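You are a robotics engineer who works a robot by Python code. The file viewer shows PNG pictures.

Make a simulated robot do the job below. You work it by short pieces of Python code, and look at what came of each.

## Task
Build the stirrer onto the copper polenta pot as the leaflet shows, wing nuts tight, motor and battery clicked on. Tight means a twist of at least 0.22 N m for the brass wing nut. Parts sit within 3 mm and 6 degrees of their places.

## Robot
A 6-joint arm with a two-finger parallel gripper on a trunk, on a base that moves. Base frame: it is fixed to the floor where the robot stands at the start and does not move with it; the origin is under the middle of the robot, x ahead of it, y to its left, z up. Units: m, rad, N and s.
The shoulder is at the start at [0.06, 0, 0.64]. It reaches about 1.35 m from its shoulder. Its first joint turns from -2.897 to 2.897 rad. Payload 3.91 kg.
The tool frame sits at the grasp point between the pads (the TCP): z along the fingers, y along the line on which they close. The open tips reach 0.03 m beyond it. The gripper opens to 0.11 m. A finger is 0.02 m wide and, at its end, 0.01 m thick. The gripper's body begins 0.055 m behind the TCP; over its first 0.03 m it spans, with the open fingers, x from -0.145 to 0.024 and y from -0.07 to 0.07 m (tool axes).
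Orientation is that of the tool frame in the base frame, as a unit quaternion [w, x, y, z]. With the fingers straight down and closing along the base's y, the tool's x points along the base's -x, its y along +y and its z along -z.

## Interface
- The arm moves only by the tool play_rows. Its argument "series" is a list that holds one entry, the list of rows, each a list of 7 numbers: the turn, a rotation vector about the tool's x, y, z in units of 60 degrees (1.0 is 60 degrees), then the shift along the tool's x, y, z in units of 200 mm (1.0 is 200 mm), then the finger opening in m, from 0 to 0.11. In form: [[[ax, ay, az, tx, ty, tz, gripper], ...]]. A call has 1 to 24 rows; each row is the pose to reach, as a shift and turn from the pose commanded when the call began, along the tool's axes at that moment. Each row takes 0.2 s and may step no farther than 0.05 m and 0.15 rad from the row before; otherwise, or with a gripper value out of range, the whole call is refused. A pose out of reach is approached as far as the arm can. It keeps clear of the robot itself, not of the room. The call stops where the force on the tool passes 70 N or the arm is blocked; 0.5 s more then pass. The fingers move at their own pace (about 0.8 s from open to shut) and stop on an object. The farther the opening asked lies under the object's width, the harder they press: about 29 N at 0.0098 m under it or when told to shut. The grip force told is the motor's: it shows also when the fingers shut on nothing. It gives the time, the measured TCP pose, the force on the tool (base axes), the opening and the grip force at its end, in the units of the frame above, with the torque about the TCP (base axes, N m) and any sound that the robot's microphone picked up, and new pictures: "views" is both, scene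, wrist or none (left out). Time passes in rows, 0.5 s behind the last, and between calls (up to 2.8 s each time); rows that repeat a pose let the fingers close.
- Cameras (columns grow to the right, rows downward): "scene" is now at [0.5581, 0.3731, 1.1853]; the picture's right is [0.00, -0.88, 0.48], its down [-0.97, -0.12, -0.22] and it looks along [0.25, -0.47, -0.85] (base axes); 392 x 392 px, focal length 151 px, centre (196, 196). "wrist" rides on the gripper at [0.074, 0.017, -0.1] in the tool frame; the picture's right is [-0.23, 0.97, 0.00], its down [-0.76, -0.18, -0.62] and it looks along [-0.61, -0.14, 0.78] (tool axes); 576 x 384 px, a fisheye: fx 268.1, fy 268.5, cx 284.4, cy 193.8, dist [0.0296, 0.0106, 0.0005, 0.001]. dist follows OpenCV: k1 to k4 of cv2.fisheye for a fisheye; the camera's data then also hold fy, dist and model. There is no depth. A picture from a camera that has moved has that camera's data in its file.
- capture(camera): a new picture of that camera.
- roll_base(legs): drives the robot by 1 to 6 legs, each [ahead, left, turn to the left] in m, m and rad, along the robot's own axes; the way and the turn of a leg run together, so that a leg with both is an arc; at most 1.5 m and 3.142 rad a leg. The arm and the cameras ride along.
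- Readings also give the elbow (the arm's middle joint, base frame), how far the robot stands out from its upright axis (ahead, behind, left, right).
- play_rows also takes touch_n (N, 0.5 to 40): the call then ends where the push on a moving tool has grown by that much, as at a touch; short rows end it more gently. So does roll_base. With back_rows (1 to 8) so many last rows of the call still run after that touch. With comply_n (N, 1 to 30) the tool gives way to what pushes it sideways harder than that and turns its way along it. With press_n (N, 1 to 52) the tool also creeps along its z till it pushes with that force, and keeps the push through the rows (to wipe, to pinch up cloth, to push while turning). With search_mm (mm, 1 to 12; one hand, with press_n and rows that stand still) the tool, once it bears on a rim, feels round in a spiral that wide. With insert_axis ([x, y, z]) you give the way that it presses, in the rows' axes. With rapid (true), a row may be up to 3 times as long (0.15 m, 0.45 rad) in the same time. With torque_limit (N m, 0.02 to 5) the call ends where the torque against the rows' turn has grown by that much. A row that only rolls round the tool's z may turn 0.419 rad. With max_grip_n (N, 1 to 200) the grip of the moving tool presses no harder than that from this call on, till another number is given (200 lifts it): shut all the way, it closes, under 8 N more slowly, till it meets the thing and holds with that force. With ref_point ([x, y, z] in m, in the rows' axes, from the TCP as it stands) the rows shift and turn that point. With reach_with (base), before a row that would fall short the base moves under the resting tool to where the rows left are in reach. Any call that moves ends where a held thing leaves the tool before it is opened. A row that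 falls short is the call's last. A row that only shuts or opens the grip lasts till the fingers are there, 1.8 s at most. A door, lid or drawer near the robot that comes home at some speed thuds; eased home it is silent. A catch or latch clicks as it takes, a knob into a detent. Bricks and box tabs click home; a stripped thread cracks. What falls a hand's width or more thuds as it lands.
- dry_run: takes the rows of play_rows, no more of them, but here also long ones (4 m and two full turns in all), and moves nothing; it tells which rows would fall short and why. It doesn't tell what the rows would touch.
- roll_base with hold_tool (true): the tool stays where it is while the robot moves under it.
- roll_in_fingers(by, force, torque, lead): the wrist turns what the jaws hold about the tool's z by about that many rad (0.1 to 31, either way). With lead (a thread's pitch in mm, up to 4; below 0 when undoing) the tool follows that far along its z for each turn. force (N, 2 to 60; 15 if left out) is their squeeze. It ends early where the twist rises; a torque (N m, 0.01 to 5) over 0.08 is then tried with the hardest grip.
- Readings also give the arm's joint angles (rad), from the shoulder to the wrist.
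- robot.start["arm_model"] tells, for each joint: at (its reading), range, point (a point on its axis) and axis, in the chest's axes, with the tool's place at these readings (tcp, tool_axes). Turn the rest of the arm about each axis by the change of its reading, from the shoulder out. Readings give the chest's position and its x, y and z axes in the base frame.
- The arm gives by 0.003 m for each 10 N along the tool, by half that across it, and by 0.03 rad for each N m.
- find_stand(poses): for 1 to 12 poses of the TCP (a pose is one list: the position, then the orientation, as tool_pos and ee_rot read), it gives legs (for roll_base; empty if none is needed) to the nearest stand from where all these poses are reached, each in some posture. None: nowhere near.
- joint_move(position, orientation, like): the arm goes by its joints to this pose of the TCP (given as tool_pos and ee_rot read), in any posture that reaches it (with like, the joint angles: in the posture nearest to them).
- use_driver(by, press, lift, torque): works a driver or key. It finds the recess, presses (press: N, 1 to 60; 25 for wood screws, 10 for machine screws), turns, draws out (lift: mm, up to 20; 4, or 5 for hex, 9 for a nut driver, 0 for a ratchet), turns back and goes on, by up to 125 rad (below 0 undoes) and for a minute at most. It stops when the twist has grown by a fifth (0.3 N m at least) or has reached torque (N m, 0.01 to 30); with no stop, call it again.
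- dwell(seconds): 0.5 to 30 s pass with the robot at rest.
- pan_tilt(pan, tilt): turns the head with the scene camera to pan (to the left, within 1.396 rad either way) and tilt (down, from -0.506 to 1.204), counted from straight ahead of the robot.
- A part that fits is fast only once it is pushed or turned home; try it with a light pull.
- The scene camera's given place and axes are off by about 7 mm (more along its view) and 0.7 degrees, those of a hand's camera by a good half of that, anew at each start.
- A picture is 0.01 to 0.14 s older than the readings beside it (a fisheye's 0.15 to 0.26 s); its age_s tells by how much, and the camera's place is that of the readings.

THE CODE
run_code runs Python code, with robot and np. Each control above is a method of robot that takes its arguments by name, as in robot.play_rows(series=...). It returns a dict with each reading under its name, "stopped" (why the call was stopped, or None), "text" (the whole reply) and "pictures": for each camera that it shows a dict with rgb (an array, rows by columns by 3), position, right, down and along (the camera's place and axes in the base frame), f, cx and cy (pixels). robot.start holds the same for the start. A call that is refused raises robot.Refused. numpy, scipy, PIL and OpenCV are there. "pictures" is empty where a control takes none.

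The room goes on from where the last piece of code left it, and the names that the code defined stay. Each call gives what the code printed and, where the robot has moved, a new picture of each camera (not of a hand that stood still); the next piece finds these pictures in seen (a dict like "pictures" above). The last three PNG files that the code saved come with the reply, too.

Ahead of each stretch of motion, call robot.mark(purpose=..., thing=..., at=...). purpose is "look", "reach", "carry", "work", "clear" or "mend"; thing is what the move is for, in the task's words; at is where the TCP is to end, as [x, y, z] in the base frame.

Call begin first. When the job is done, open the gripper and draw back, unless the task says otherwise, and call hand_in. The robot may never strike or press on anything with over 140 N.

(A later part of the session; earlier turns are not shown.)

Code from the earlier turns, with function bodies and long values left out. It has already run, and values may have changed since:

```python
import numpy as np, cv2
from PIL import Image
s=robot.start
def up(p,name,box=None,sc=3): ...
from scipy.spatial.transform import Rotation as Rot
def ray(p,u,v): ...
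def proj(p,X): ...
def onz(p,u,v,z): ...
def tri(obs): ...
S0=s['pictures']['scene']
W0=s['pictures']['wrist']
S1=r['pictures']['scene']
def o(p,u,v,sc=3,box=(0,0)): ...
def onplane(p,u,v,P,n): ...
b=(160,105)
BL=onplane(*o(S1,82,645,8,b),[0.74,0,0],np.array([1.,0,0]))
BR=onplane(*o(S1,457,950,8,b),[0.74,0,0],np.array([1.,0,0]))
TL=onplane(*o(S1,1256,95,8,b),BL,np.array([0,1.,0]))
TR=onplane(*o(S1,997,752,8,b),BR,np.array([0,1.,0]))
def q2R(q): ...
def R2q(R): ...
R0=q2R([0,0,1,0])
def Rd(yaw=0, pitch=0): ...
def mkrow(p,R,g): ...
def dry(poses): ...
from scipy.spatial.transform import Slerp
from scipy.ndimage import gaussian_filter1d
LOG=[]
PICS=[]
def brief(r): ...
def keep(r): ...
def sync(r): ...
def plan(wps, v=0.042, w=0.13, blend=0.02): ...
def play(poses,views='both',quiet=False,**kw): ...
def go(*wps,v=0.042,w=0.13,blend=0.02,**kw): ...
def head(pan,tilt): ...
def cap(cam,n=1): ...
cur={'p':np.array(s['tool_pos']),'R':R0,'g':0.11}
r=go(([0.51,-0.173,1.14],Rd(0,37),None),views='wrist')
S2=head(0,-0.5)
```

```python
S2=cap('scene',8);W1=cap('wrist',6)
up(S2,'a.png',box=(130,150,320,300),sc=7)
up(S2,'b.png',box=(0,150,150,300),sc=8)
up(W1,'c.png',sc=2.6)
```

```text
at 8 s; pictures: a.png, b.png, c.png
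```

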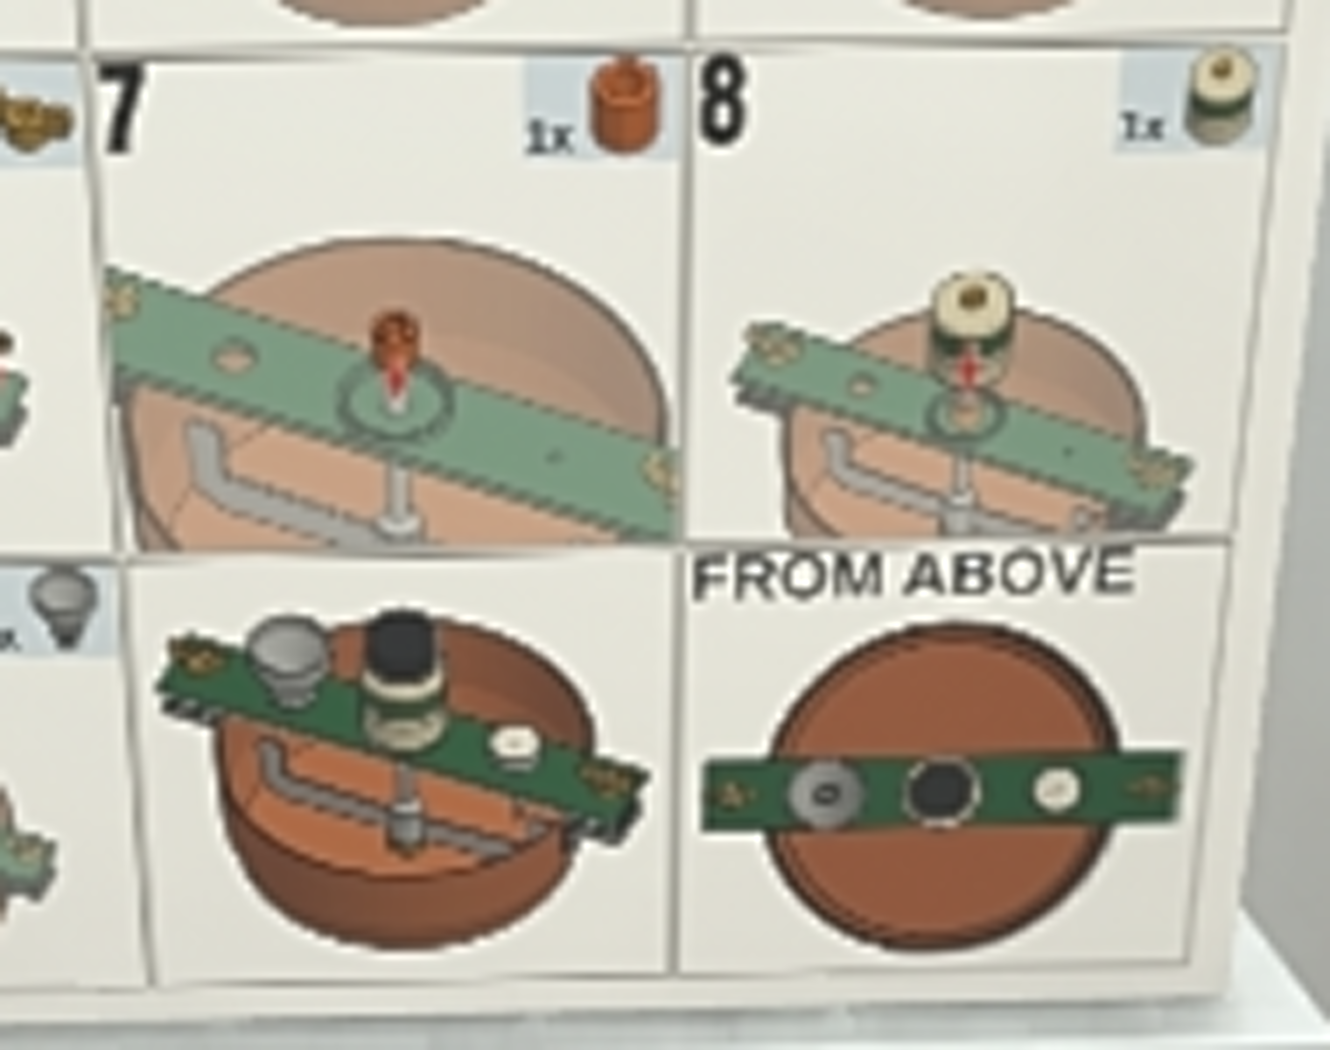

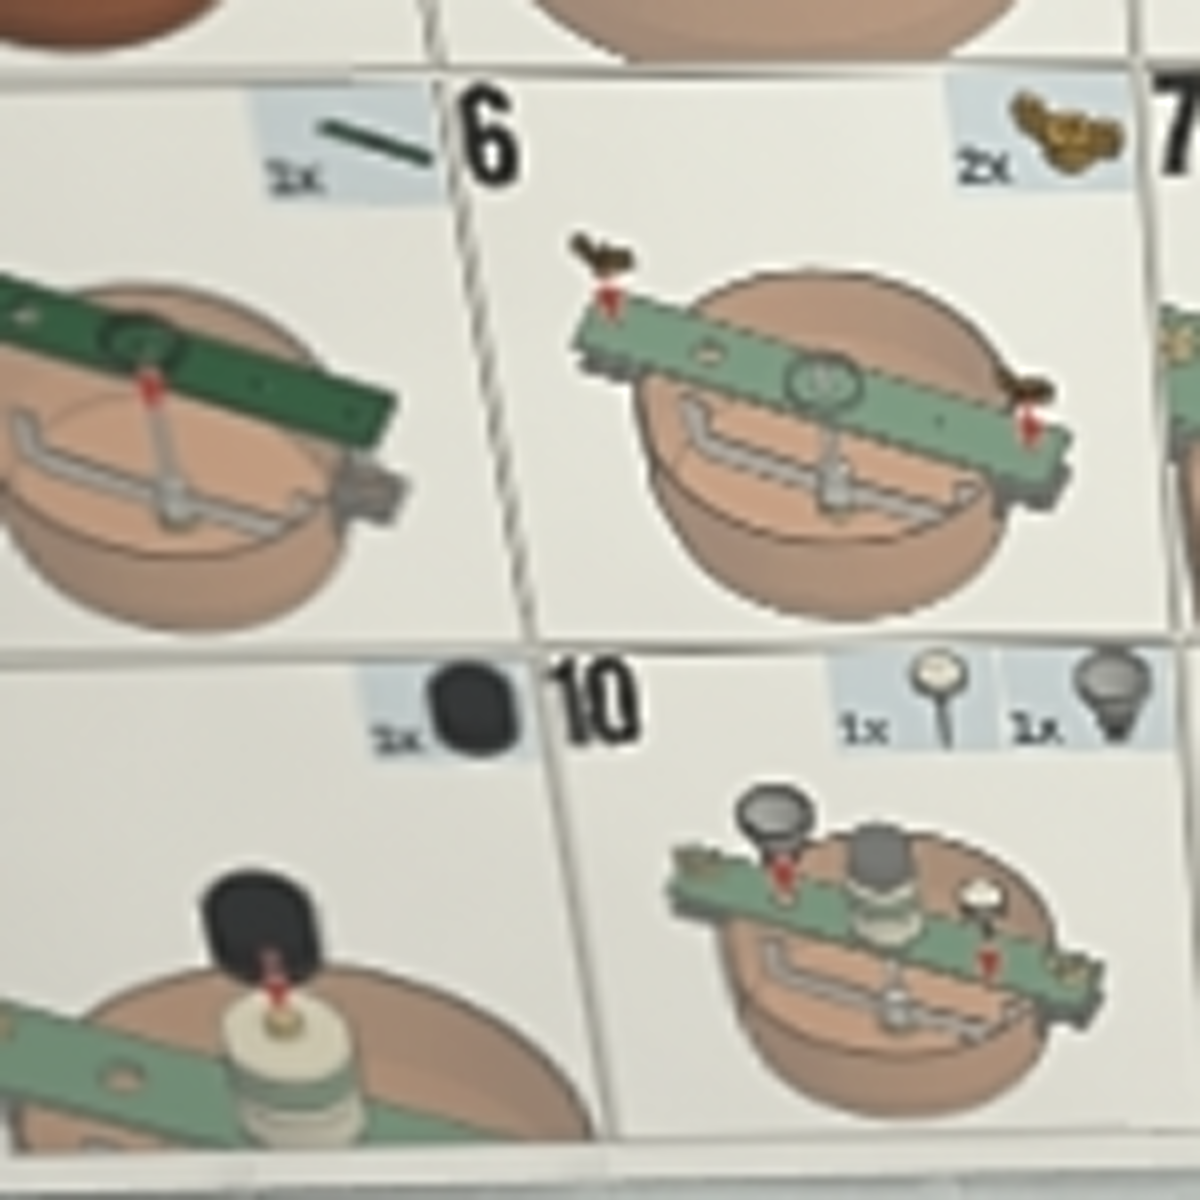

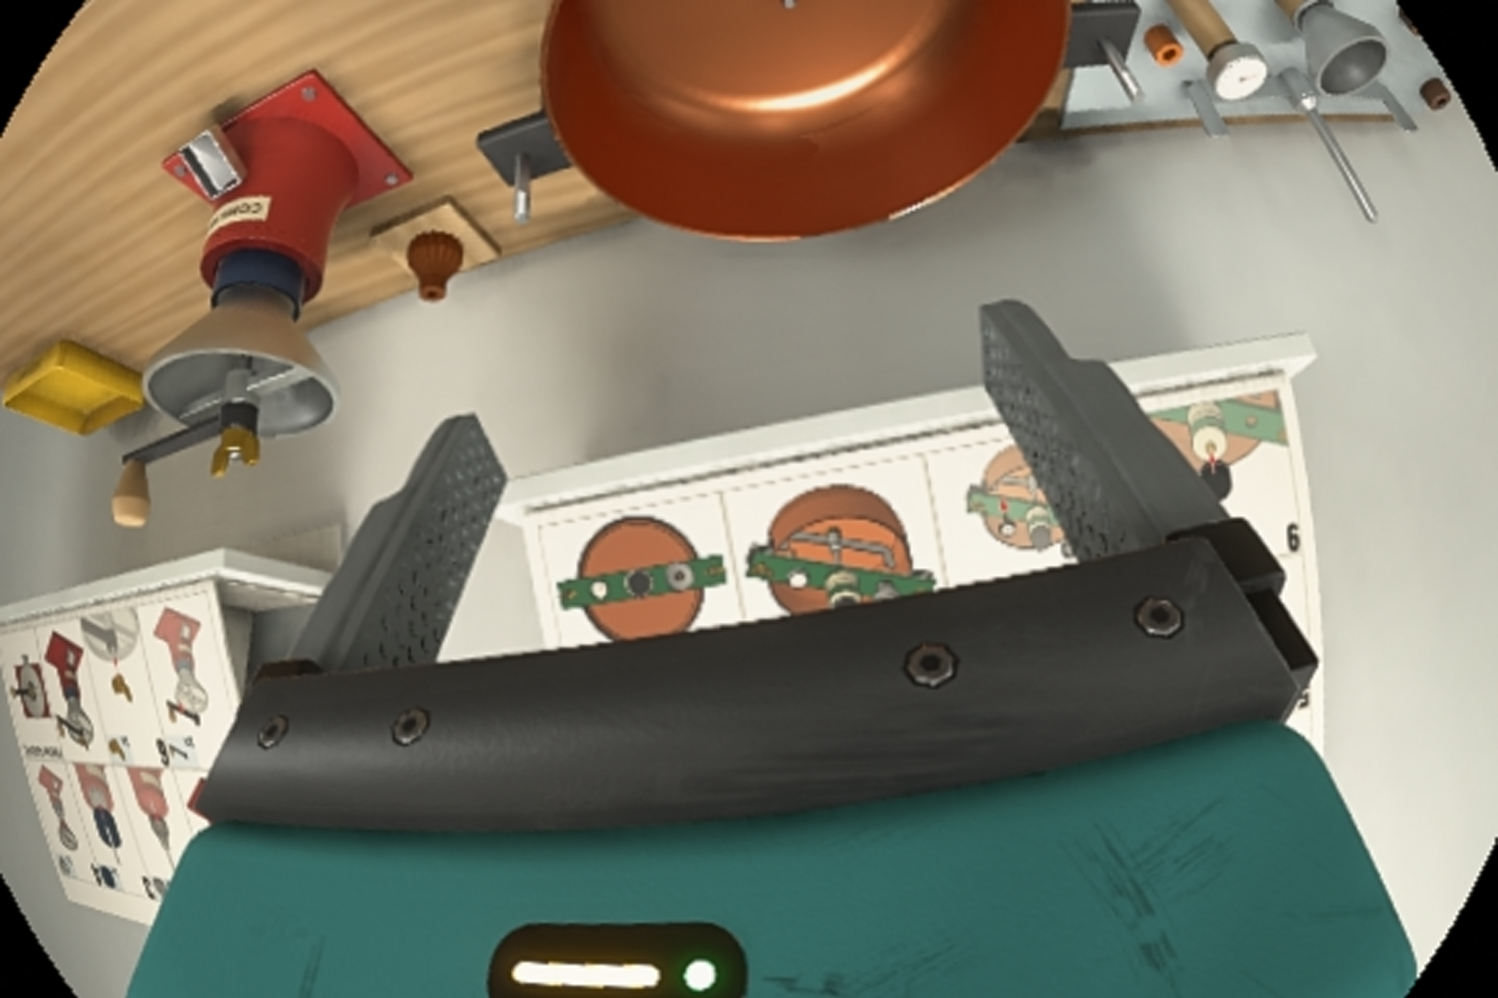

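```python
robot.mark(purpose="look",thing="copper polenta pot",at=[0.51,-0.173,1.14])
S3=head(0,0.75); brief(LOG[-1]); print(LOG[-1]['stands out'])
S3=cap('scene',6)
def intool(p):
    R=q2R(p['tq']).inv(); return R.apply(p['position']-p['tp']),R.apply(p['along'])
for p in (S0,S1,S2,S3): print(p['head'],intool(p))
up(S3,'a.png',sc=3.5)
```

```text
t 9.2 pos [0.5091, -0.1743, 1.1405] q [0.317, 0.001, 0.949, 0.0] F [0.6, -0.5, -1.2] T [0.0, -0.01, 0.03] w 0.11 gf 0.1 stop None J [0.494, -0.372, 0.0, 1.85, 0.325, 1.1, -0.555]
   > cut short: leg 1
[0.549, 0.305, 0.305, 0.305]
[-0.503, -0.251] (array([-0.1339, -0.0427, -0.0515]), array([-0.2492, -0.4646,  0.8497]))
[-1.201, -0.4] (array([-0.1465, -0.0752, -0.1004]), array([-0.3909, -0.8582,  0.3327]))
[-0.002, -0.497] (array([-0.1538, -0.0005, -0.056 ]), array([-0.4765, -0.0014,  0.8792]))
[-0.002, 0.541] (array([-0.0558, -0.0004, -0.0333]), array([ 0.5158, -0.0004,  0.8567]))
at 9 s; pictures: scene, wrist, a.png
```

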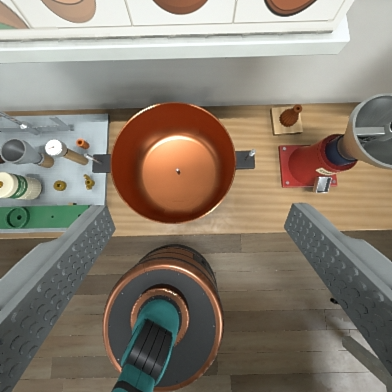

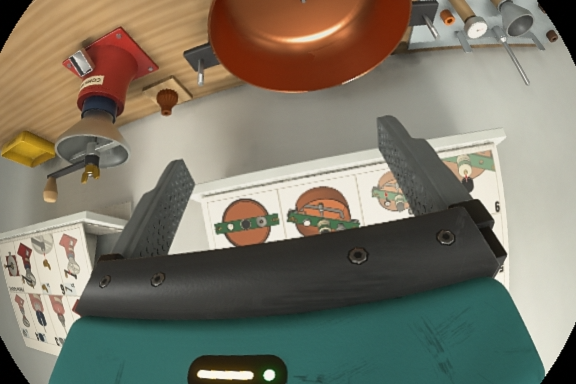

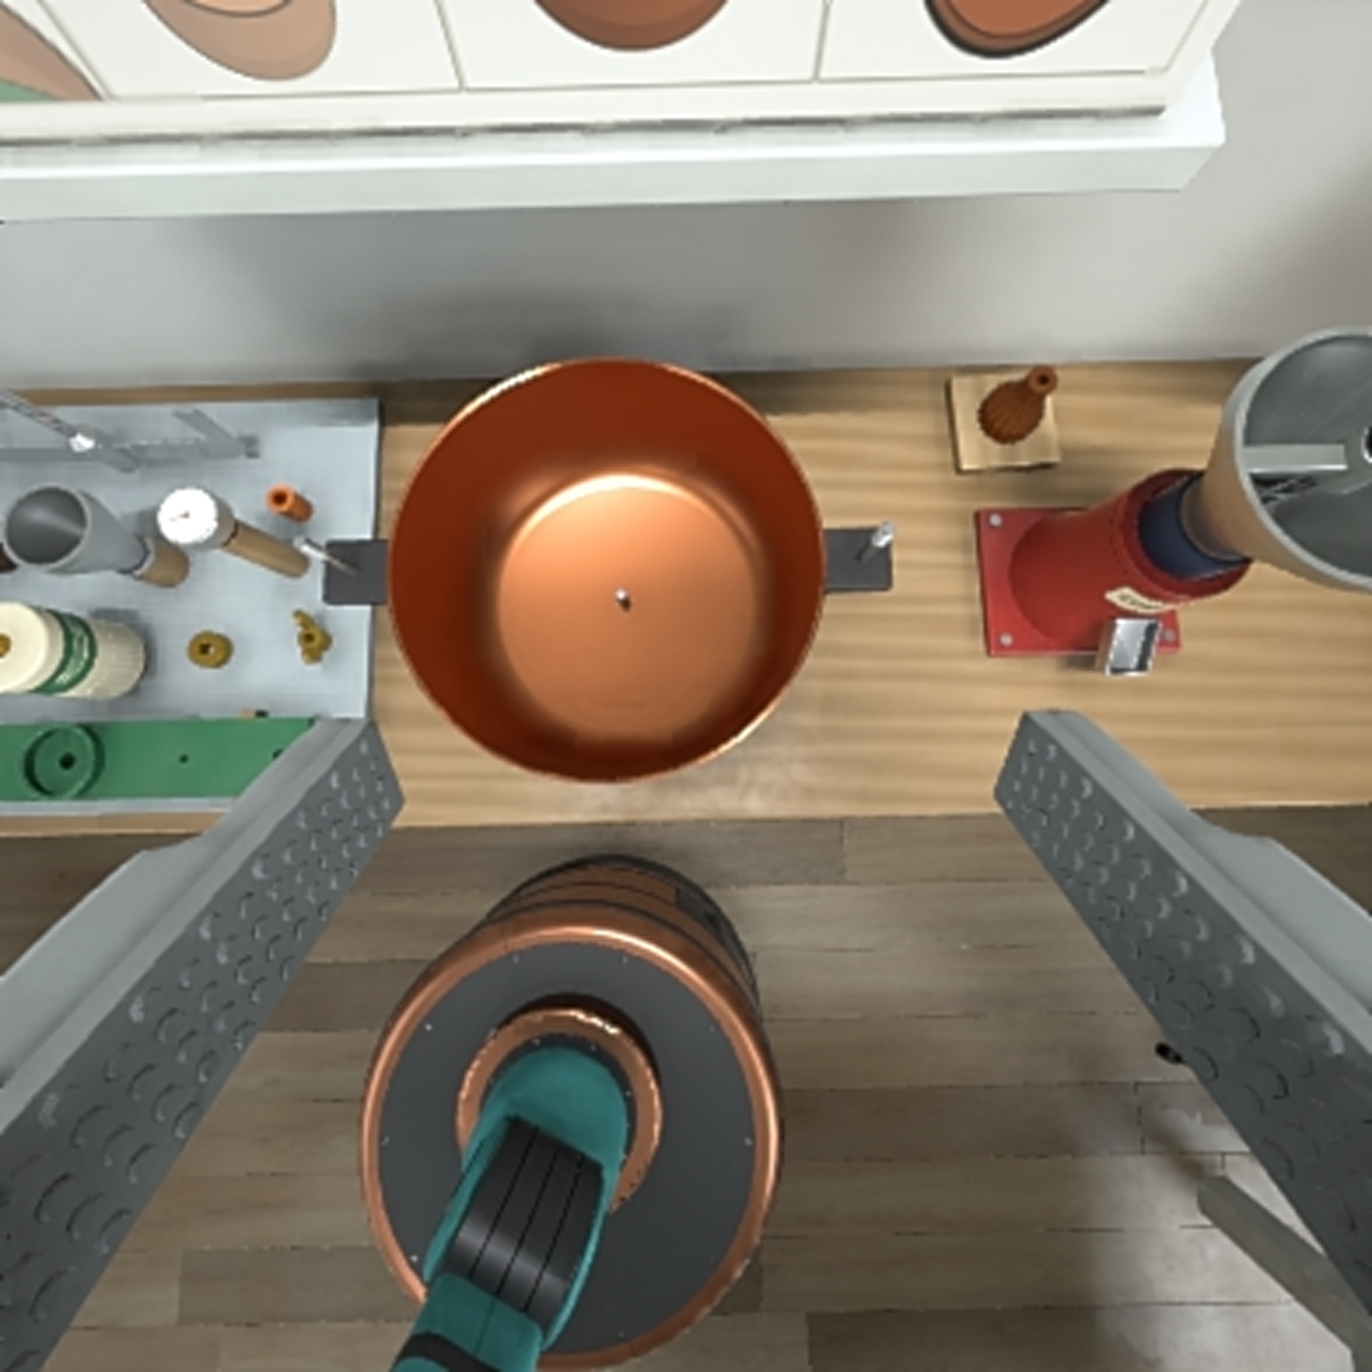

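```python
def o3(u,v): return o(S3,u,v,3.5)
def o2(u,v): return o(S2,u,v,3.5)
def ow1(u,v): return o(W1,u,v,2.6)
def ow0(u,v): return o(W0,u,v,2.5)
T={'studL':[o(S0,808,607),o(S1,423,695),o3(301,545),ow1(1136,96)],
'studR':[o(S0,976,628),o(S1,564,727),o3(886,529),ow1(521,217)],
'pin':[o(S0,811,633),o(S1,436,719),o3(621,596),ow1(789,3),ow0(229,553)],
'shelfR':[o(S1,648,678),o3(1223,141),o2(1122,1044),ow0(66,773)],
'shelfL':[o(S0,876,432),o(S1,490,558),ow1(1316,355)],
'paddletop':[o(S0,549,386),o(S1,141,375),ow1(1372,217)],
'hub':[o(S0,499,466),o(S1,33,432),ow1(1307,99),o3(82,442),ow0(640,592)],
'thermo':[o(S0,673,561),o(S1,281,624),o3(186,516),ow1(1241,77)],
'orange':[o(S0,627,539),o(S1,238,585),o3(281,498),ow1(1168,52),ow0(479,572),o2(168,1299)],
'washer':[o(S0,573,647),o(S1,82,714),o3(207,649)],
'matBR':[o(S0,657,476),o(S1,305,523),o3(379,398),o2(365,1129),ow1(1062,128)],
'holeS':[o(S0,582,740),o(S1,38,860),o3(184,759),ow0(433,377)],
'holeC':[o(S0,486,746),o3(67,761),ow0(537,347)],
'cone':[o3(1043,380),o2(1076,1129),ow1(432,294)],
'funnel':[o(S0,565,547),o(S1,97,575),o3(46,523),ow1(1352,65),ow0(550,571)],
'motor':[o(S0,521,640),ow0(551,483)],
}
for k,v in T.items(): print(k,*tri(v))
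print('shelf wall',onplane(*o(S0,840,257),[0,0.07,0],np.array([0,1.,0])),onplane(*o(S0,770,322),[0,0.06,0],np.array([0,1.,0])))
print('floor-wall',onz(*o(S0,100,567),0),onz(*ow0(1000,258),0))
for uv in [(388,575),(828,570),(607,357),(610,783)]: print(onz(*o3(*uv),0.91))
```

```text
studL [0.6366 0.0219 0.946 ] [5.8, 8.6, 5.2, 4.7]
studR [ 0.6414 -0.2795  0.9465] [6.0, 8.6, 5.3, 4.9]
pin [ 0.6377 -0.1296  0.8388] [6.7, 9.5, 2.4, 3.5, 4.8]
shelfR [ 0.7161 -0.3422  1.0634] [4.2, 7.0, 10.7, 9.6]
shelfL [0.7075 0.1166 1.0688] [5.8, 7.2, 2.1]
paddletop [0.7592 0.2695 0.954 ] [5.3, 7.5, 2.9]
hub [0.7575 0.2691 0.8394] [2.3, 11.1, 4.8, 6.8, 4.4]
thermo [0.6739 0.129  0.8987] [5.4, 8.5, 6.1, 5.4]
orange [0.7208 0.1274 0.8262] [3.8, 9.1, 6.1, 7.0, 3.4, 10.0]
washer [0.6078 0.1806 0.814 ] [4.9, 5.6, 4.6]
matBR [0.8155 0.0715 0.8067] [3.0, 6.6, 7.8, 8.9, 6.9]
holeS [0.5259 0.1784 0.8238] [3.9, 6.6, 3.7, 3.9]
holeC [0.524  0.2658 0.8209] [3.7, 2.6, 1.7]
cone [ 0.8067 -0.4492  0.8332] [8.1, 4.1, 4.1]
funnel [0.6737 0.2288 0.8864] [2.9, 7.5, 5.6, 6.4, 2.7]
motor [0.6045 0.2569 0.87  ] [0.2, 0.2]
shelf wall [0.8942 0.07   1.037 ] [0.9019 0.06   0.9635]
floor-wall [0.8153 0.7956 0.    ] [0.8715 0.9007 0.    ]
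[ 0.628  -0.0059  0.91  ]
[ 0.6301 -0.2546  0.91  ]
[ 0.7599 -0.128   0.91  ]
[ 0.5116 -0.1327  0.91  ]
at 9 s; pictures: none, as the robot has not moved
```

```python
from scipy.optimize import least_squares
CAL={'scene':np.zeros(7),'wrist':np.zeros(7)}
def C(p,cal=None):
    c=(cal or CAL)[p['cam']];q=dict(p)
    M=np.c_[p['right'],p['down'],p['along']];U,_,Vt=np.linalg.svd(M);M=U@Vt
    q['position']=np.array(p['position'])+M@c[:3];M2=M@Rot.from_rotvec(c[3:6]).as_matrix()
    q['right'],q['down'],q['along']=M2.T;q['f']=p['f']*(1+c[6])
    if 'fy' in p:q['fy']=p['fy']*(1+c[6])
    return q
def t2w(p,X): return p['tp']+q2R(p['tq']).apply(X)
def w2t(p,X): return q2R(p['tq']).inv().apply(np.array(X)-p['tp'])
FT=[(o3(370,718),-1,1,.11),(o3(404,800),1,1,.11),(o3(1026,712),-1,-1,.11),(o3(995,795),1,-1,.11),
    (ow1(472,414),1,-1,.11),(ow1(506,480),-1,-1,.11),(ow1(980,307),1,1,.11),(ow1(981,385),-1,1,.11)]
PT={}
def BA(T,FT,verbose=True,fs=0.003):
    names=list(T);X0=np.array([tri([(C(p),u,v) for p,u,v in T[k]])[0] for k in names])
    def res(x,det=False):
        cal={'scene':x[:7],'wrist':x[7:14]};hw,zt,dy=x[14:17];X=x[17:].reshape(-1,3);R=[];D={};cache={}
        def cc(p):
            if id(p) not in cache: cache[id(p)]=C(p,cal)
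            return cache[id(p)]
        for k,Xk in zip(names,X):
            e=[proj(cc(p),Xk)-(u,v) for p,u,v in T[k]];D[k]=np.round(np.linalg.norm(e,axis=1),1);R+=list(np.ravel(e)/0.5)
        e=[proj(cc(p),t2w(p,[sx*hw,sy*(w/2+dy),zt]))-(u,v) for (p,u,v),sx,sy,w in FT];D['ft']=np.round(np.linalg.norm(e,axis=1),1);R+=list(np.ravel(e)/0.7)
        R+=list(x[:7]/[.007,.007,.012,.012,.012,.012,fs])+list(x[7:14]/[.004,.004,.007,.007,.007,.007,fs])+[(hw-.01)/.002,(zt-.03)/.002,dy/.001]
        return D if det else np.array(R)
    sol=least_squares(res,np.r_[CAL['scene'],CAL['wrist'],.01,.03,0,X0.ravel()],loss='soft_l1',f_scale=1.5,x_scale=0.001)
    x=sol.x;CAL['scene']=x[:7];CAL['wrist']=x[7:14];sd=np.sqrt(np.diag(np.linalg.inv(sol.jac.T@sol.jac)))
    D=res(x,True)
    for i,k in enumerate(names):
        PT[k]=x[17+3*i:20+3*i]
        if verbose: print(k,PT[k],np.round(sd[17+3*i:20+3*i]*1000,1),D[k])
    print('scene',x[:7],sd[:7]);print('wrist',x[7:14],sd[7:14]);print('finger',x[14:17],D['ft'],'cost',sol.cost)
BA(T,FT)
```

```text
studL [0.6354 0.0272 0.9499] [1.1 0.9 0.8] [0.6 0.3 0.1 0.2]
studR [ 0.6385 -0.2778  0.9499] [1.4 0.9 1.4] [0.1 0.2 0.5 0.3]
pin [ 0.6375 -0.1254  0.8421] [1.4 0.8 1.2] [0.2 0.2 0.3 0.2 0.1]
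shelfR [ 0.7126 -0.3407  1.0695] [1.8 1.7 1.6] [0.8 0.5 0.7 1.9]
shelfL [0.7064 0.1181 1.0712] [1.  1.1 0.7] [0.5 0.5 0.3]
paddletop [0.7628 0.2754 0.9539] [1.3 0.9 1.2] [1.1 0.5 0.1]
hub [0.7606 0.2753 0.844 ] [1.3 0.9 1.1] [0.9 1.  0.4 0.4 0.7]
thermo [0.6744 0.1354 0.9022] [1.1 0.9 0.8] [0.3 0.3 0.2 0.1]
orange [0.72   0.1338 0.8317] [1.2 0.9 0.8] [0.6 0.4 0.2 0.1 0.1 0.3]
washer [0.6065 0.1915 0.8202] [1.2 1.  1.2] [0.4 0.2 0.1]
matBR [0.8153 0.0777 0.8108] [1.6 1.1 1.3] [0.3 0.5 0.4 0.6 0.7]
holeS [0.5247 0.1894 0.8331] [1.1 0.9 1. ] [0.4 0.3 0.2 0.1]
holeC [0.5236 0.2741 0.8325] [1.1 0.9 1.1] [0.1 0.2 0.1]
cone [ 0.7819 -0.4289  0.8648] [2.3 2.1 2.9] [0.4 0.2 0.1]
funnel [0.6746 0.2361 0.8907] [1.1 0.8 0.8] [0.4 0.6 0.7 0.3 0.5]
motor [0.5993 0.267  0.886 ] [1.7 1.5 2.9] [0.3 0.3]
scene [-0.0022  0.003  -0.0138  0.005  -0.0004  0.0116 -0.0031] [0.0003 0.0006 0.0008 0.0022 0.0016 0.0009 0.0024]
wrist [ 0.0042 -0.0005  0.0006 -0.0104 -0.0011 -0.0006 -0.0003] [0.0004 0.0009 0.0011 0.0032 0.0019 0.0011 0.002 ]
finger [0.0096 0.0292 0.0016] [0.4 0.8 0.4 0.4 0.  0.5 0.7 0.5] cost 30.898083913018116
at 9 s; pictures: none, as the robot has not moved
```

```python
def c_(ob): return (C(ob[0]),ob[1],ob[2])
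def ctri(L): return tri([c_(x) for x in L])
def cz(ob,z): return onz(*c_(ob),z)
def cpl(ob,P,n): return onplane(*c_(ob),P,np.array(n,float))
def toolpl(ob,P,n):
    p=ob[0];return w2t(p,onplane(*c_(ob),t2w(p,P),q2R(p['tq']).apply(n)))
print('body')
for uv in [(1160,517),(1255,650),(1225,695),(1255,712),(1360,920),(243,655),(190,775),(195,795),(125,955),(1200,500),(1235,555),(1268,635)]:
    print(uv,toolpl(ow0(*uv),[0.018,0,0],[1,0,0]),toolpl(ow0(*uv),[0.026,0,0],[1,0,0]))
print('shelf')
for uv in [(1223,141),(600,160),(5,178)]: print(cz(o3(*uv),1.0705))
for uv in [(1182,189),(600,206),(5,222)]: print(cpl(o3(*uv),[0.709,0,0],[1,0,0]))
print('leaf BR',ctri([o(S1,457,950,8,(160,105)),o2(1068,1020),o3(1163,108)]))
print('leaf BL',ctri([o(S1,82,645,8,(160,105)),o(S0,905,427)]))
print('leaf TR',ctri([o(S1,997,752,8,(160,105)),o2(1169,138)]))
print('wall',ctri([o(S0,840,257),o(S1,498,409)]),cpl(o(S0,840,257),[0,0.118,0],[0,1,0]))
print('table back',cz(o(S0,241,348),0.81),cz(o3(900,368),0.81),cz(o3(200,386),0.81))
print('table front',cz(o3(900,815),0.81),cz(o3(500,824),0.81))
print('lug',ctri([o3(892,528),ow1(504,184)]),ctri([o3(892,590),ow1(478,135)]),ctri([o3(323,604),ow1(1139,5)]))
for z in (0.91,0.92,0.93):
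  print(z,[cz(o3(*uv),z) for uv in [(388,575),(828,570),(607,357),(610,783)]],cz(ow1(770,241),z))
S0a=S0
up(S3,'a.png',box=(0,100,130,240),sc=9)
up(S2,'b.png',box=(40,70,330,160),sc=5)
```

```text
body
(1160, 517) [ 0.018   0.0613 -0.0502] [ 0.026   0.0555 -0.0574]
(1255, 650) [ 0.018   0.0626 -0.0702] [ 0.026   0.0566 -0.0745]
(1225, 695) [ 0.018   0.0569 -0.0739] [ 0.026   0.0517 -0.0776]
(1255, 712) [ 0.018   0.059  -0.0765] [ 0.026   0.0535 -0.0799]
(1360, 920) [ 0.018   0.0597 -0.0973] [ 0.026   0.0541 -0.0976]
(243, 655) [ 0.018  -0.0649 -0.0504] [ 0.026  -0.0525 -0.0576]
(190, 775) [ 0.018  -0.0636 -0.0715] [ 0.026  -0.0514 -0.0756]
(195, 795) [ 0.018  -0.0605 -0.0743] [ 0.026  -0.0487 -0.078 ]
(125, 955) [ 0.018  -0.0618 -0.0969] [ 0.026  -0.0498 -0.0973]
(1200, 500) [ 0.018   0.0678 -0.049 ] [ 0.026   0.061  -0.0563]
(1235, 555) [ 0.018   0.0672 -0.0582] [ 0.026   0.0605 -0.0642]
(1268, 635) [ 0.018  0.065 -0.069] [ 0.026   0.0586 -0.0735]
shelf
[ 0.7116 -0.34    1.0705]
[ 0.7083 -0.1482  1.0705]
[0.7052 0.0345 1.0705]
[ 0.709  -0.3382  1.0586]
[ 0.709  -0.1457  1.056 ]
[0.709  0.0567 1.0536]
leaf BR (array([ 0.7178, -0.3194,  1.0757]), [0.8, 1.0, 1.4])
leaf BL (array([0.7097, 0.1057, 1.081 ]), [0.9, 0.9])
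leaf TR (array([ 0.7961, -0.3206,  1.3662]), [1.6, 1.6])
wall (array([0.8298, 0.1282, 1.0748]), [0.1, 0.1]) [0.8412 0.118  1.07  ]
table back [0.8251 0.476  0.81  ] [ 0.8351 -0.3518  0.81  ] [0.8286 0.2251 0.81  ]
table front [ 0.4742 -0.3308  0.81  ] [ 0.4719 -0.0304  0.81  ]
lug (array([ 0.6599, -0.3001,  0.9016]), [0.0, 0.0]) (array([ 0.6217, -0.2975,  0.8989]), [1.3, 1.3]) (array([0.6165, 0.0456, 0.9044]), [0.4, 0.4])
0.91 [array([0.632 , 0.0044, 0.91  ]), array([ 0.631 , -0.2572,  0.91  ]), array([ 0.7698, -0.1256,  0.91  ]), array([ 0.5081, -0.1277,  0.91  ])] [ 0.7667 -0.1669  0.91  ]
0.92 [array([ 0.6286, -0.0014,  0.92  ]), array([ 0.6277, -0.2544,  0.92  ]), array([ 0.7619, -0.1271,  0.92  ]), array([ 0.5088, -0.1292,  0.92  ])] [ 0.7526 -0.1664  0.92  ]
0.93 [array([ 0.6253, -0.0072,  0.93  ]), array([ 0.6244, -0.2516,  0.93  ]), array([ 0.754 , -0.1287,  0.93  ]), array([ 0.5095, -0.1307,  0.93  ])] [ 0.7385 -0.1659  0.93  ]
at 9 s; pictures: a.png, b.png
```

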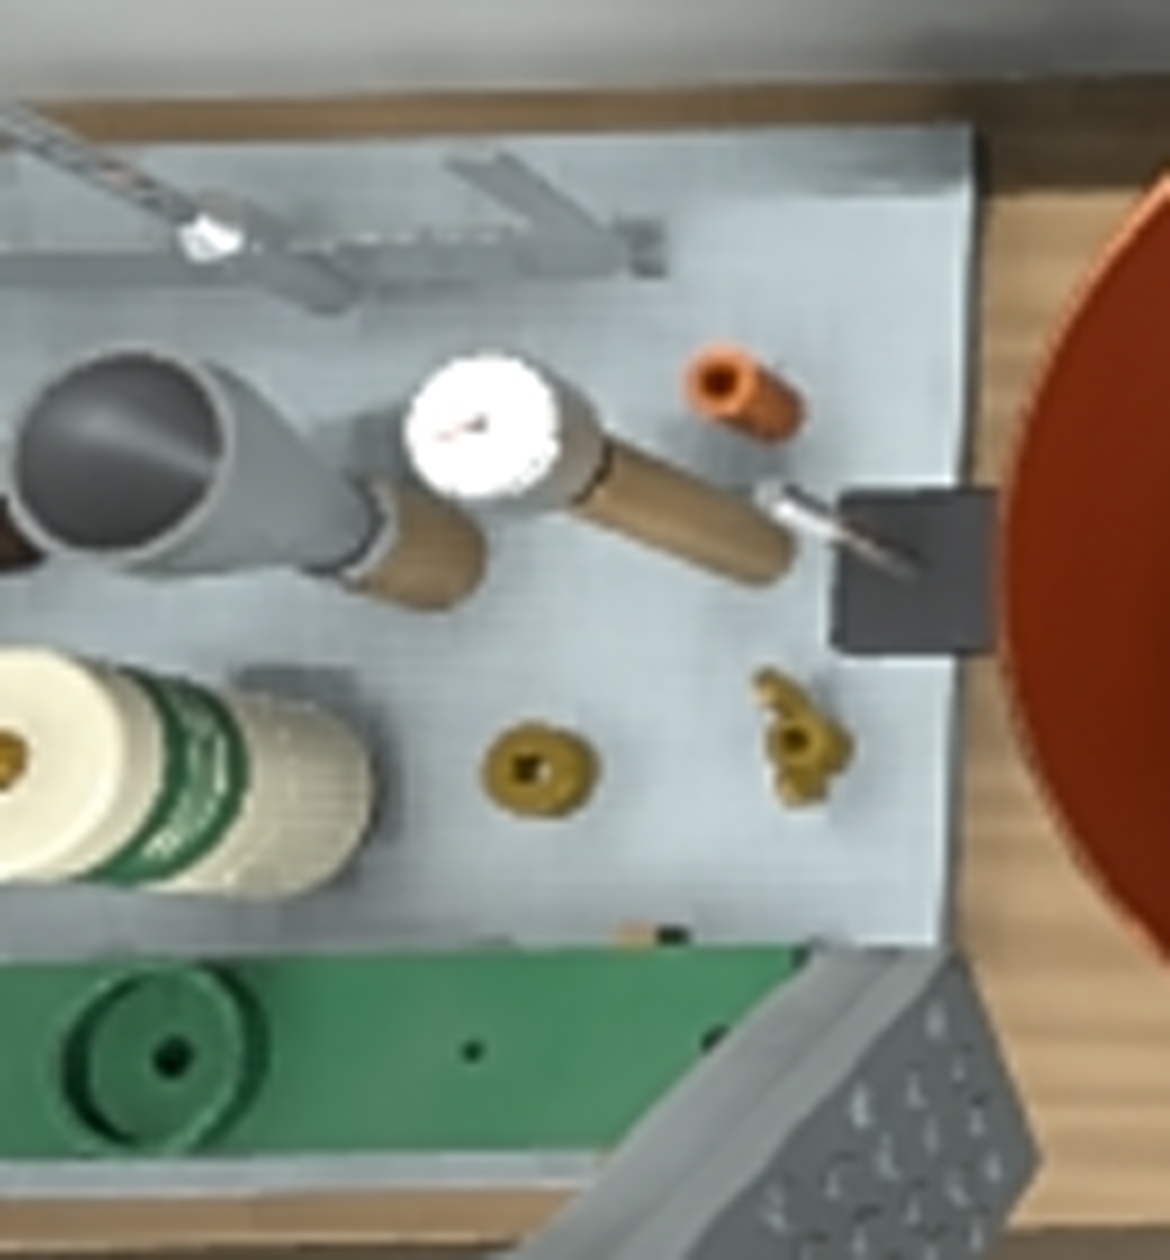

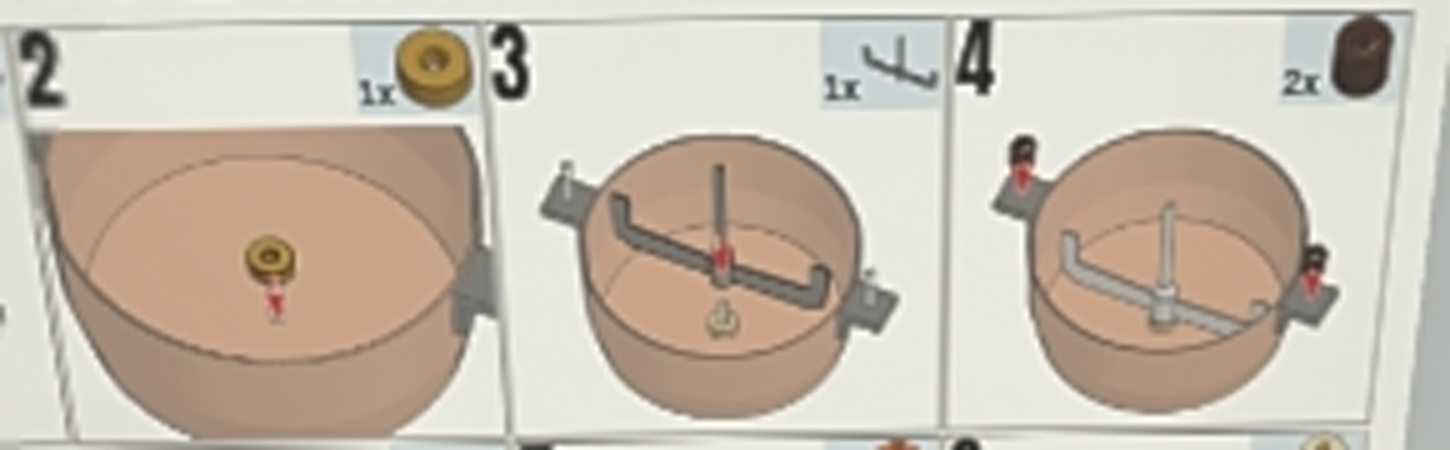

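```python
robot.mark(purpose="reach",thing="brass washer",at=[0.6065,0.1915,0.843])
r=go(([0.57,0.14,1.04],Rd(-85,3),0.06),([0.6065,0.1915,0.92],Rd(-100),0.045),blend=0.04)
print(r['stands out'],r['robot x, y, heading'])
def both(n=4,sc=(3,2.5)):
    S=cap('scene',n);W=cap('wrist',n);up(S,'a.png',sc=sc[0]);up(W,'b.png',sc=sc[1]);return S,W
S4,W4=both()
```

```text
t 13.7 pos [0.6064, 0.1907, 0.9208] q [-0.003, 0.765, 0.644, 0.0] F [0.2, 0.1, 0.7] T [0.0, 0.0, 0.02] w 0.0441 gf 0.1 stop None J [-0.335, -0.017, 0.0, 1.866, 0.005, 1.293, 2.077]
   > joints allow a turn about the tool's z of: [0.873, -5.061]
[0.666, 0.305, 0.305, 0.305] [0.0003, 0.0028, 0.001]
at 14 s; pictures: scene, wrist, a.png, b.png
```

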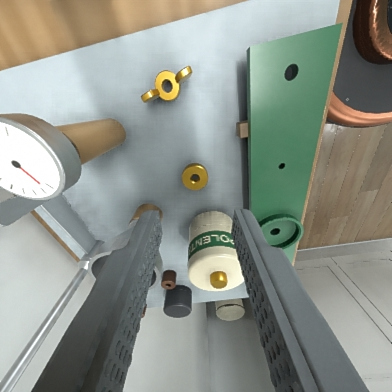

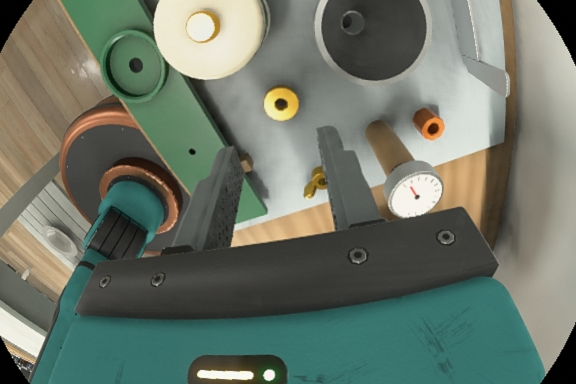

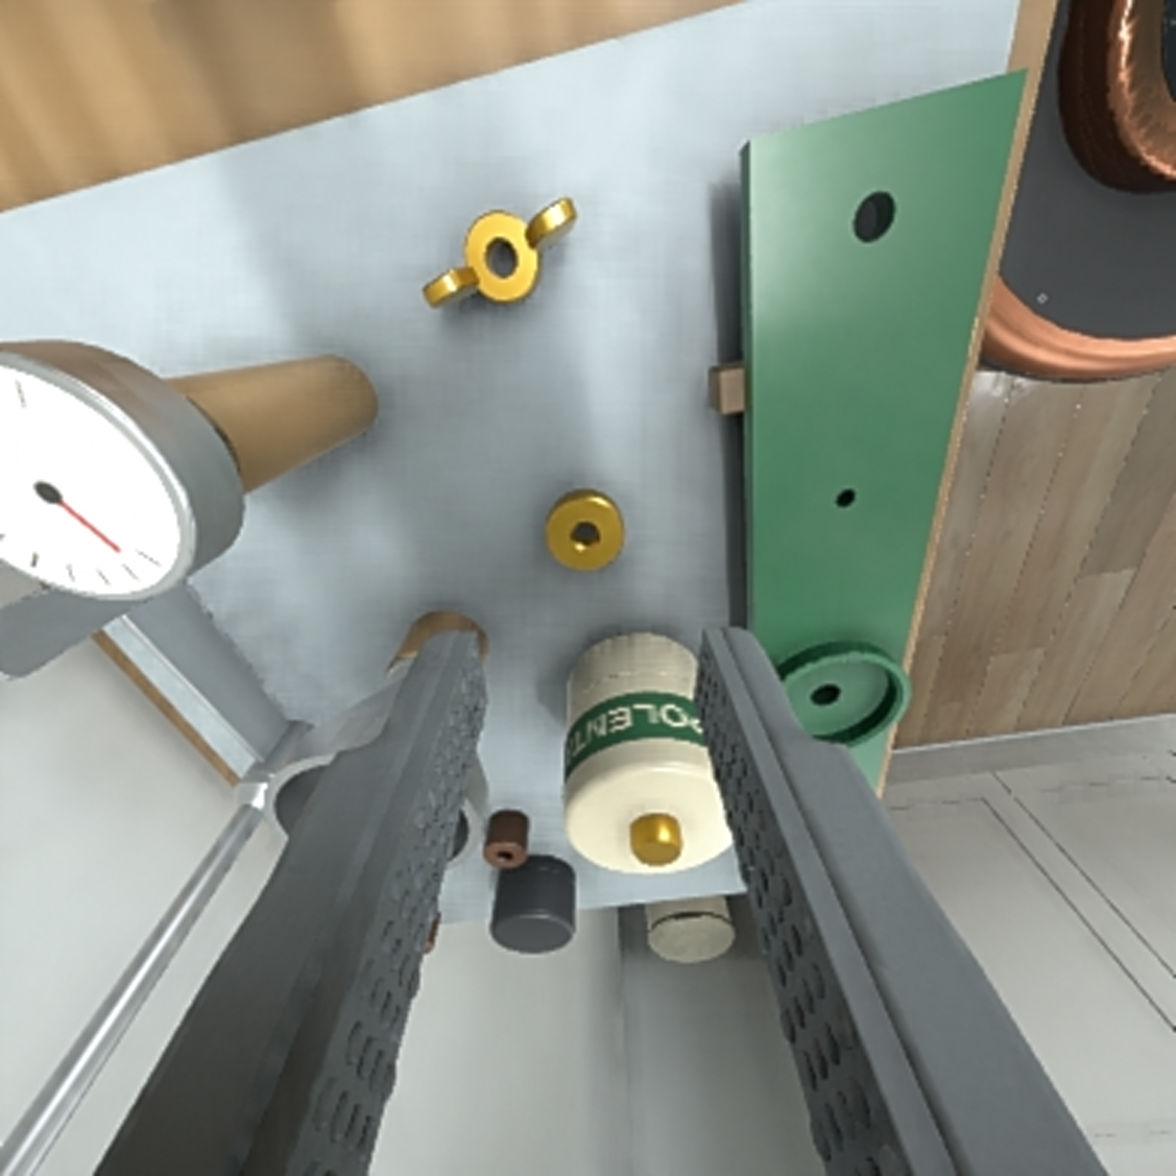

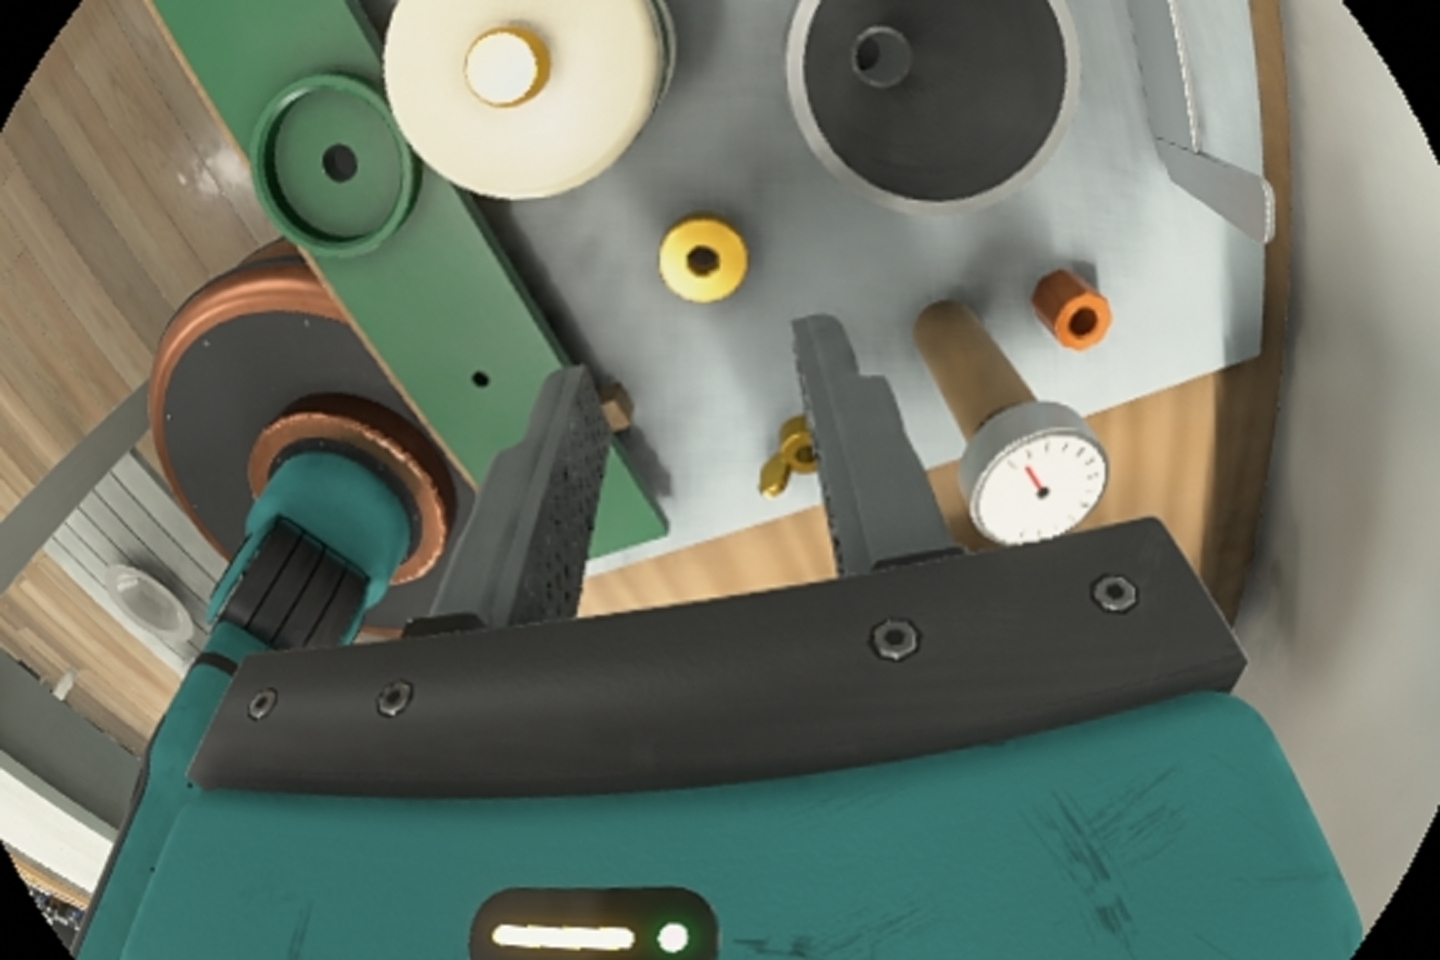

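```python
def s_(P,u,v): return o(P,u,v,3)
def w_(P,u,v): return o(P,u,v,2.5)
T['washer']+=[s_(S4,585,534),w_(W4,703,261)]
T['holeS']+=[s_(S4,845.5,497.5),w_(W4,480.5,379)]
T['holeC']+=[s_(S4,825,694),w_(W4,340,163)]
T['thermo']+=[s_(S4,48,493),w_(W4,1042.5,492)]
T['orange']+=[w_(W4,1083,320)]
T['motor']+=[s_(S4,657,843),w_(W4,501,68)]
T['funnel']+=[w_(W4,934,66)]
T['matBR']+=[w_(W4,1260,353)]
T['holeR']=[o(S0,648,736),ow0(358,399),s_(S4,874,216),o(S1,177,844)]
T['holeL']=[o(S0,242,760),ow0(758,296)]
T['holeBig']=[o(S0,367,752),ow0(654,318)]
T['brown1']=[o(S0,380,534),ow0(718,498),s_(S4,504,855)]
T['brown2']=[o(S0,254,401),ow0(846,555),ow1(1439,98)]
T['wing1']=[o(S0,421,625),ow0(651,434)]
T['wing2']=[s_(S4,502,257),o(S3,795,740,9,(0,100))]
T['brC']=[s_(S4,750,141),w_(W4,666,533),o(S1,215,799),o(S0,663,705)]
FT+=[(s_(S4,477,630),-1,1,.0441),(s_(S4,704,628),-1,-1,.0441),(w_(W4,584,365),1,-1,.0441),(w_(W4,792,320),1,1,.0441)]
T.pop('hub');T.pop('funnel')
BA(T,FT)
def circ(P,c,rad,im,sc,box=(0,0),col=(255,0,0)):
    a=np.linspace(0,2*np.pi,40,endpoint=False);X=np.array(c)+rad*np.c_[np.cos(a),np.sin(a),0*a]
    for u,v in (proj(C(P),X)-box[:2]+.5)*sc-.5: cv2.circle(im,(int(round(u)),int(round(v))),1,col,-1)
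def zoom(P,X,half=40,sc=8,circles=()):
    u,v=proj(C(P),X);u=int(u);v=int(v);box=(u-half,v-half,u+half,v+half)
    im=np.array(Image.fromarray(P['rgb']).crop(box));im=cv2.resize(im,None,fx=sc,fy=sc,interpolation=cv2.INTER_CUBIC)
    for i,(c,rad) in enumerate(circles): circ(P,c,rad,im,sc,box,[(255,0,0),(0,0,255),(0,200,0),(255,0,255)][i%4])
    return im,box
Z={}
def zz(Ps,X,half=40,sc=8,circles=(),name='c.png'):
    L=[zoom(P,X,half,sc,circles) for P in Ps];Image.fromarray(np.hstack([x[0] for x in L])).save(name)
    Z[name[0]]=[(P,x[1],sc,2*half*sc) for P,x in zip(Ps,L)]
def zo(u,v,name='c'):
    L=Z[name];i=int(u//L[0][3]);P,box,sc,w=L[i];return o(P,u-i*w,v,sc,box)
w=PT['washer']
zz([S4,W4],w,30,10,[(w,0.011),(w,0.004),([w[0],w[1],0.811],0.011)])
zz([S4,W4],PT['wing2'],36,9,name='d.png')
```

```text
studL [0.6363 0.0281 0.9496] [0.7 0.7 0.8] [0.4 0.5 0.4 0.3]
studR [ 0.6401 -0.2776  0.9486] [1.1 0.8 1.2] [0.3 0.4 0.5 0.2]
pin [ 0.6383 -0.1245  0.8421] [0.9 0.7 1.2] [0.4 0.  0.4 0.2 0.2]
shelfR [ 0.7138 -0.3415  1.0692] [1.4 1.5 1.5] [1.  0.3 0.3 1.6]
shelfL [0.7067 0.1194 1.0716] [0.8 0.9 0.7] [0.6 0.7 0.9]
paddletop [0.7638 0.2762 0.9541] [1.  0.6 1.1] [0.7 0.3 0.1]
thermo [0.6757 0.1364 0.9029] [0.4 0.3 0.5] [0.3 0.2 0.3 0.8 0.3 0.1]
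orange [0.72   0.1346 0.8322] [0.5 0.5 0.7] [0.6 0.1 0.4 0.4 0.4 0.2 0.2]
washer [0.6071 0.1929 0.8213] [0.4 0.4 0.8] [0.2 0.  0.5 0.4 0.3]
matBR [0.815  0.0781 0.8114] [0.8 0.6 0.9] [0.2 0.9 0.6 0.5 1.1 0.4]
holeS [0.5253 0.1905 0.8339] [0.4 0.3 0.6] [0.2 0.1 0.2 0.2 0.4 0.6]
holeC [0.5246 0.2743 0.8332] [0.5 0.4 0.7] [0.2 0.4 0.6 0.3 0.5]
cone [ 0.7825 -0.4279  0.8655] [2.1 2.  2.7] [0.4 0.5 0.1]
motor [0.5992 0.2685 0.8884] [0.3 0.4 0.6] [0.5 0.4 0.4 0.2]
holeR [0.5262 0.1217 0.8338] [0.5 0.4 1. ] [0.  0.5 0.1 0.2]
holeL [0.5234 0.4278 0.8322] [0.8 0.6 2.3] [0. 0.]
holeBig [0.5244 0.358  0.83  ] [0.9 0.7 2.6] [0.1 0.1]
brown1 [0.6845 0.3651 0.8312] [0.8 0.7 0.9] [0.1 0.2 0.2]
brown2 [0.7736 0.4583 0.8281] [1.5 0.8 1.8] [0.2 0.5 0.2]
wing1 [0.6167 0.3291 0.8256] [1.6 1.  3.4] [0.1 0.1]
wing2 [0.6138 0.1125 0.8242] [0.5 0.4 1.7] [0.1 0.3]
brC [0.5543 0.1042 0.835 ] [0.5 0.5 1.2] [0.7 1.2 0.6 0.2]
scene [-0.001   0.0013 -0.0144  0.0036 -0.0037  0.0116 -0.0014] [0.0003 0.0004 0.0005 0.0013 0.001  0.0008 0.0017]
wrist [ 0.0056 -0.0025 -0.0007 -0.0158 -0.0012 -0.0008  0.0015] [0.0004 0.0005 0.0007 0.0015 0.0011 0.0011 0.0016]
finger [0.0093 0.0308 0.002 ] [1.7 1.1 2.9 2.3 1.6 1.7 3.9 2.4 3.8 3.7 0.8 2.1] cost 80.43588376017243
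at 14 s; pictures: c.png, d.png
```

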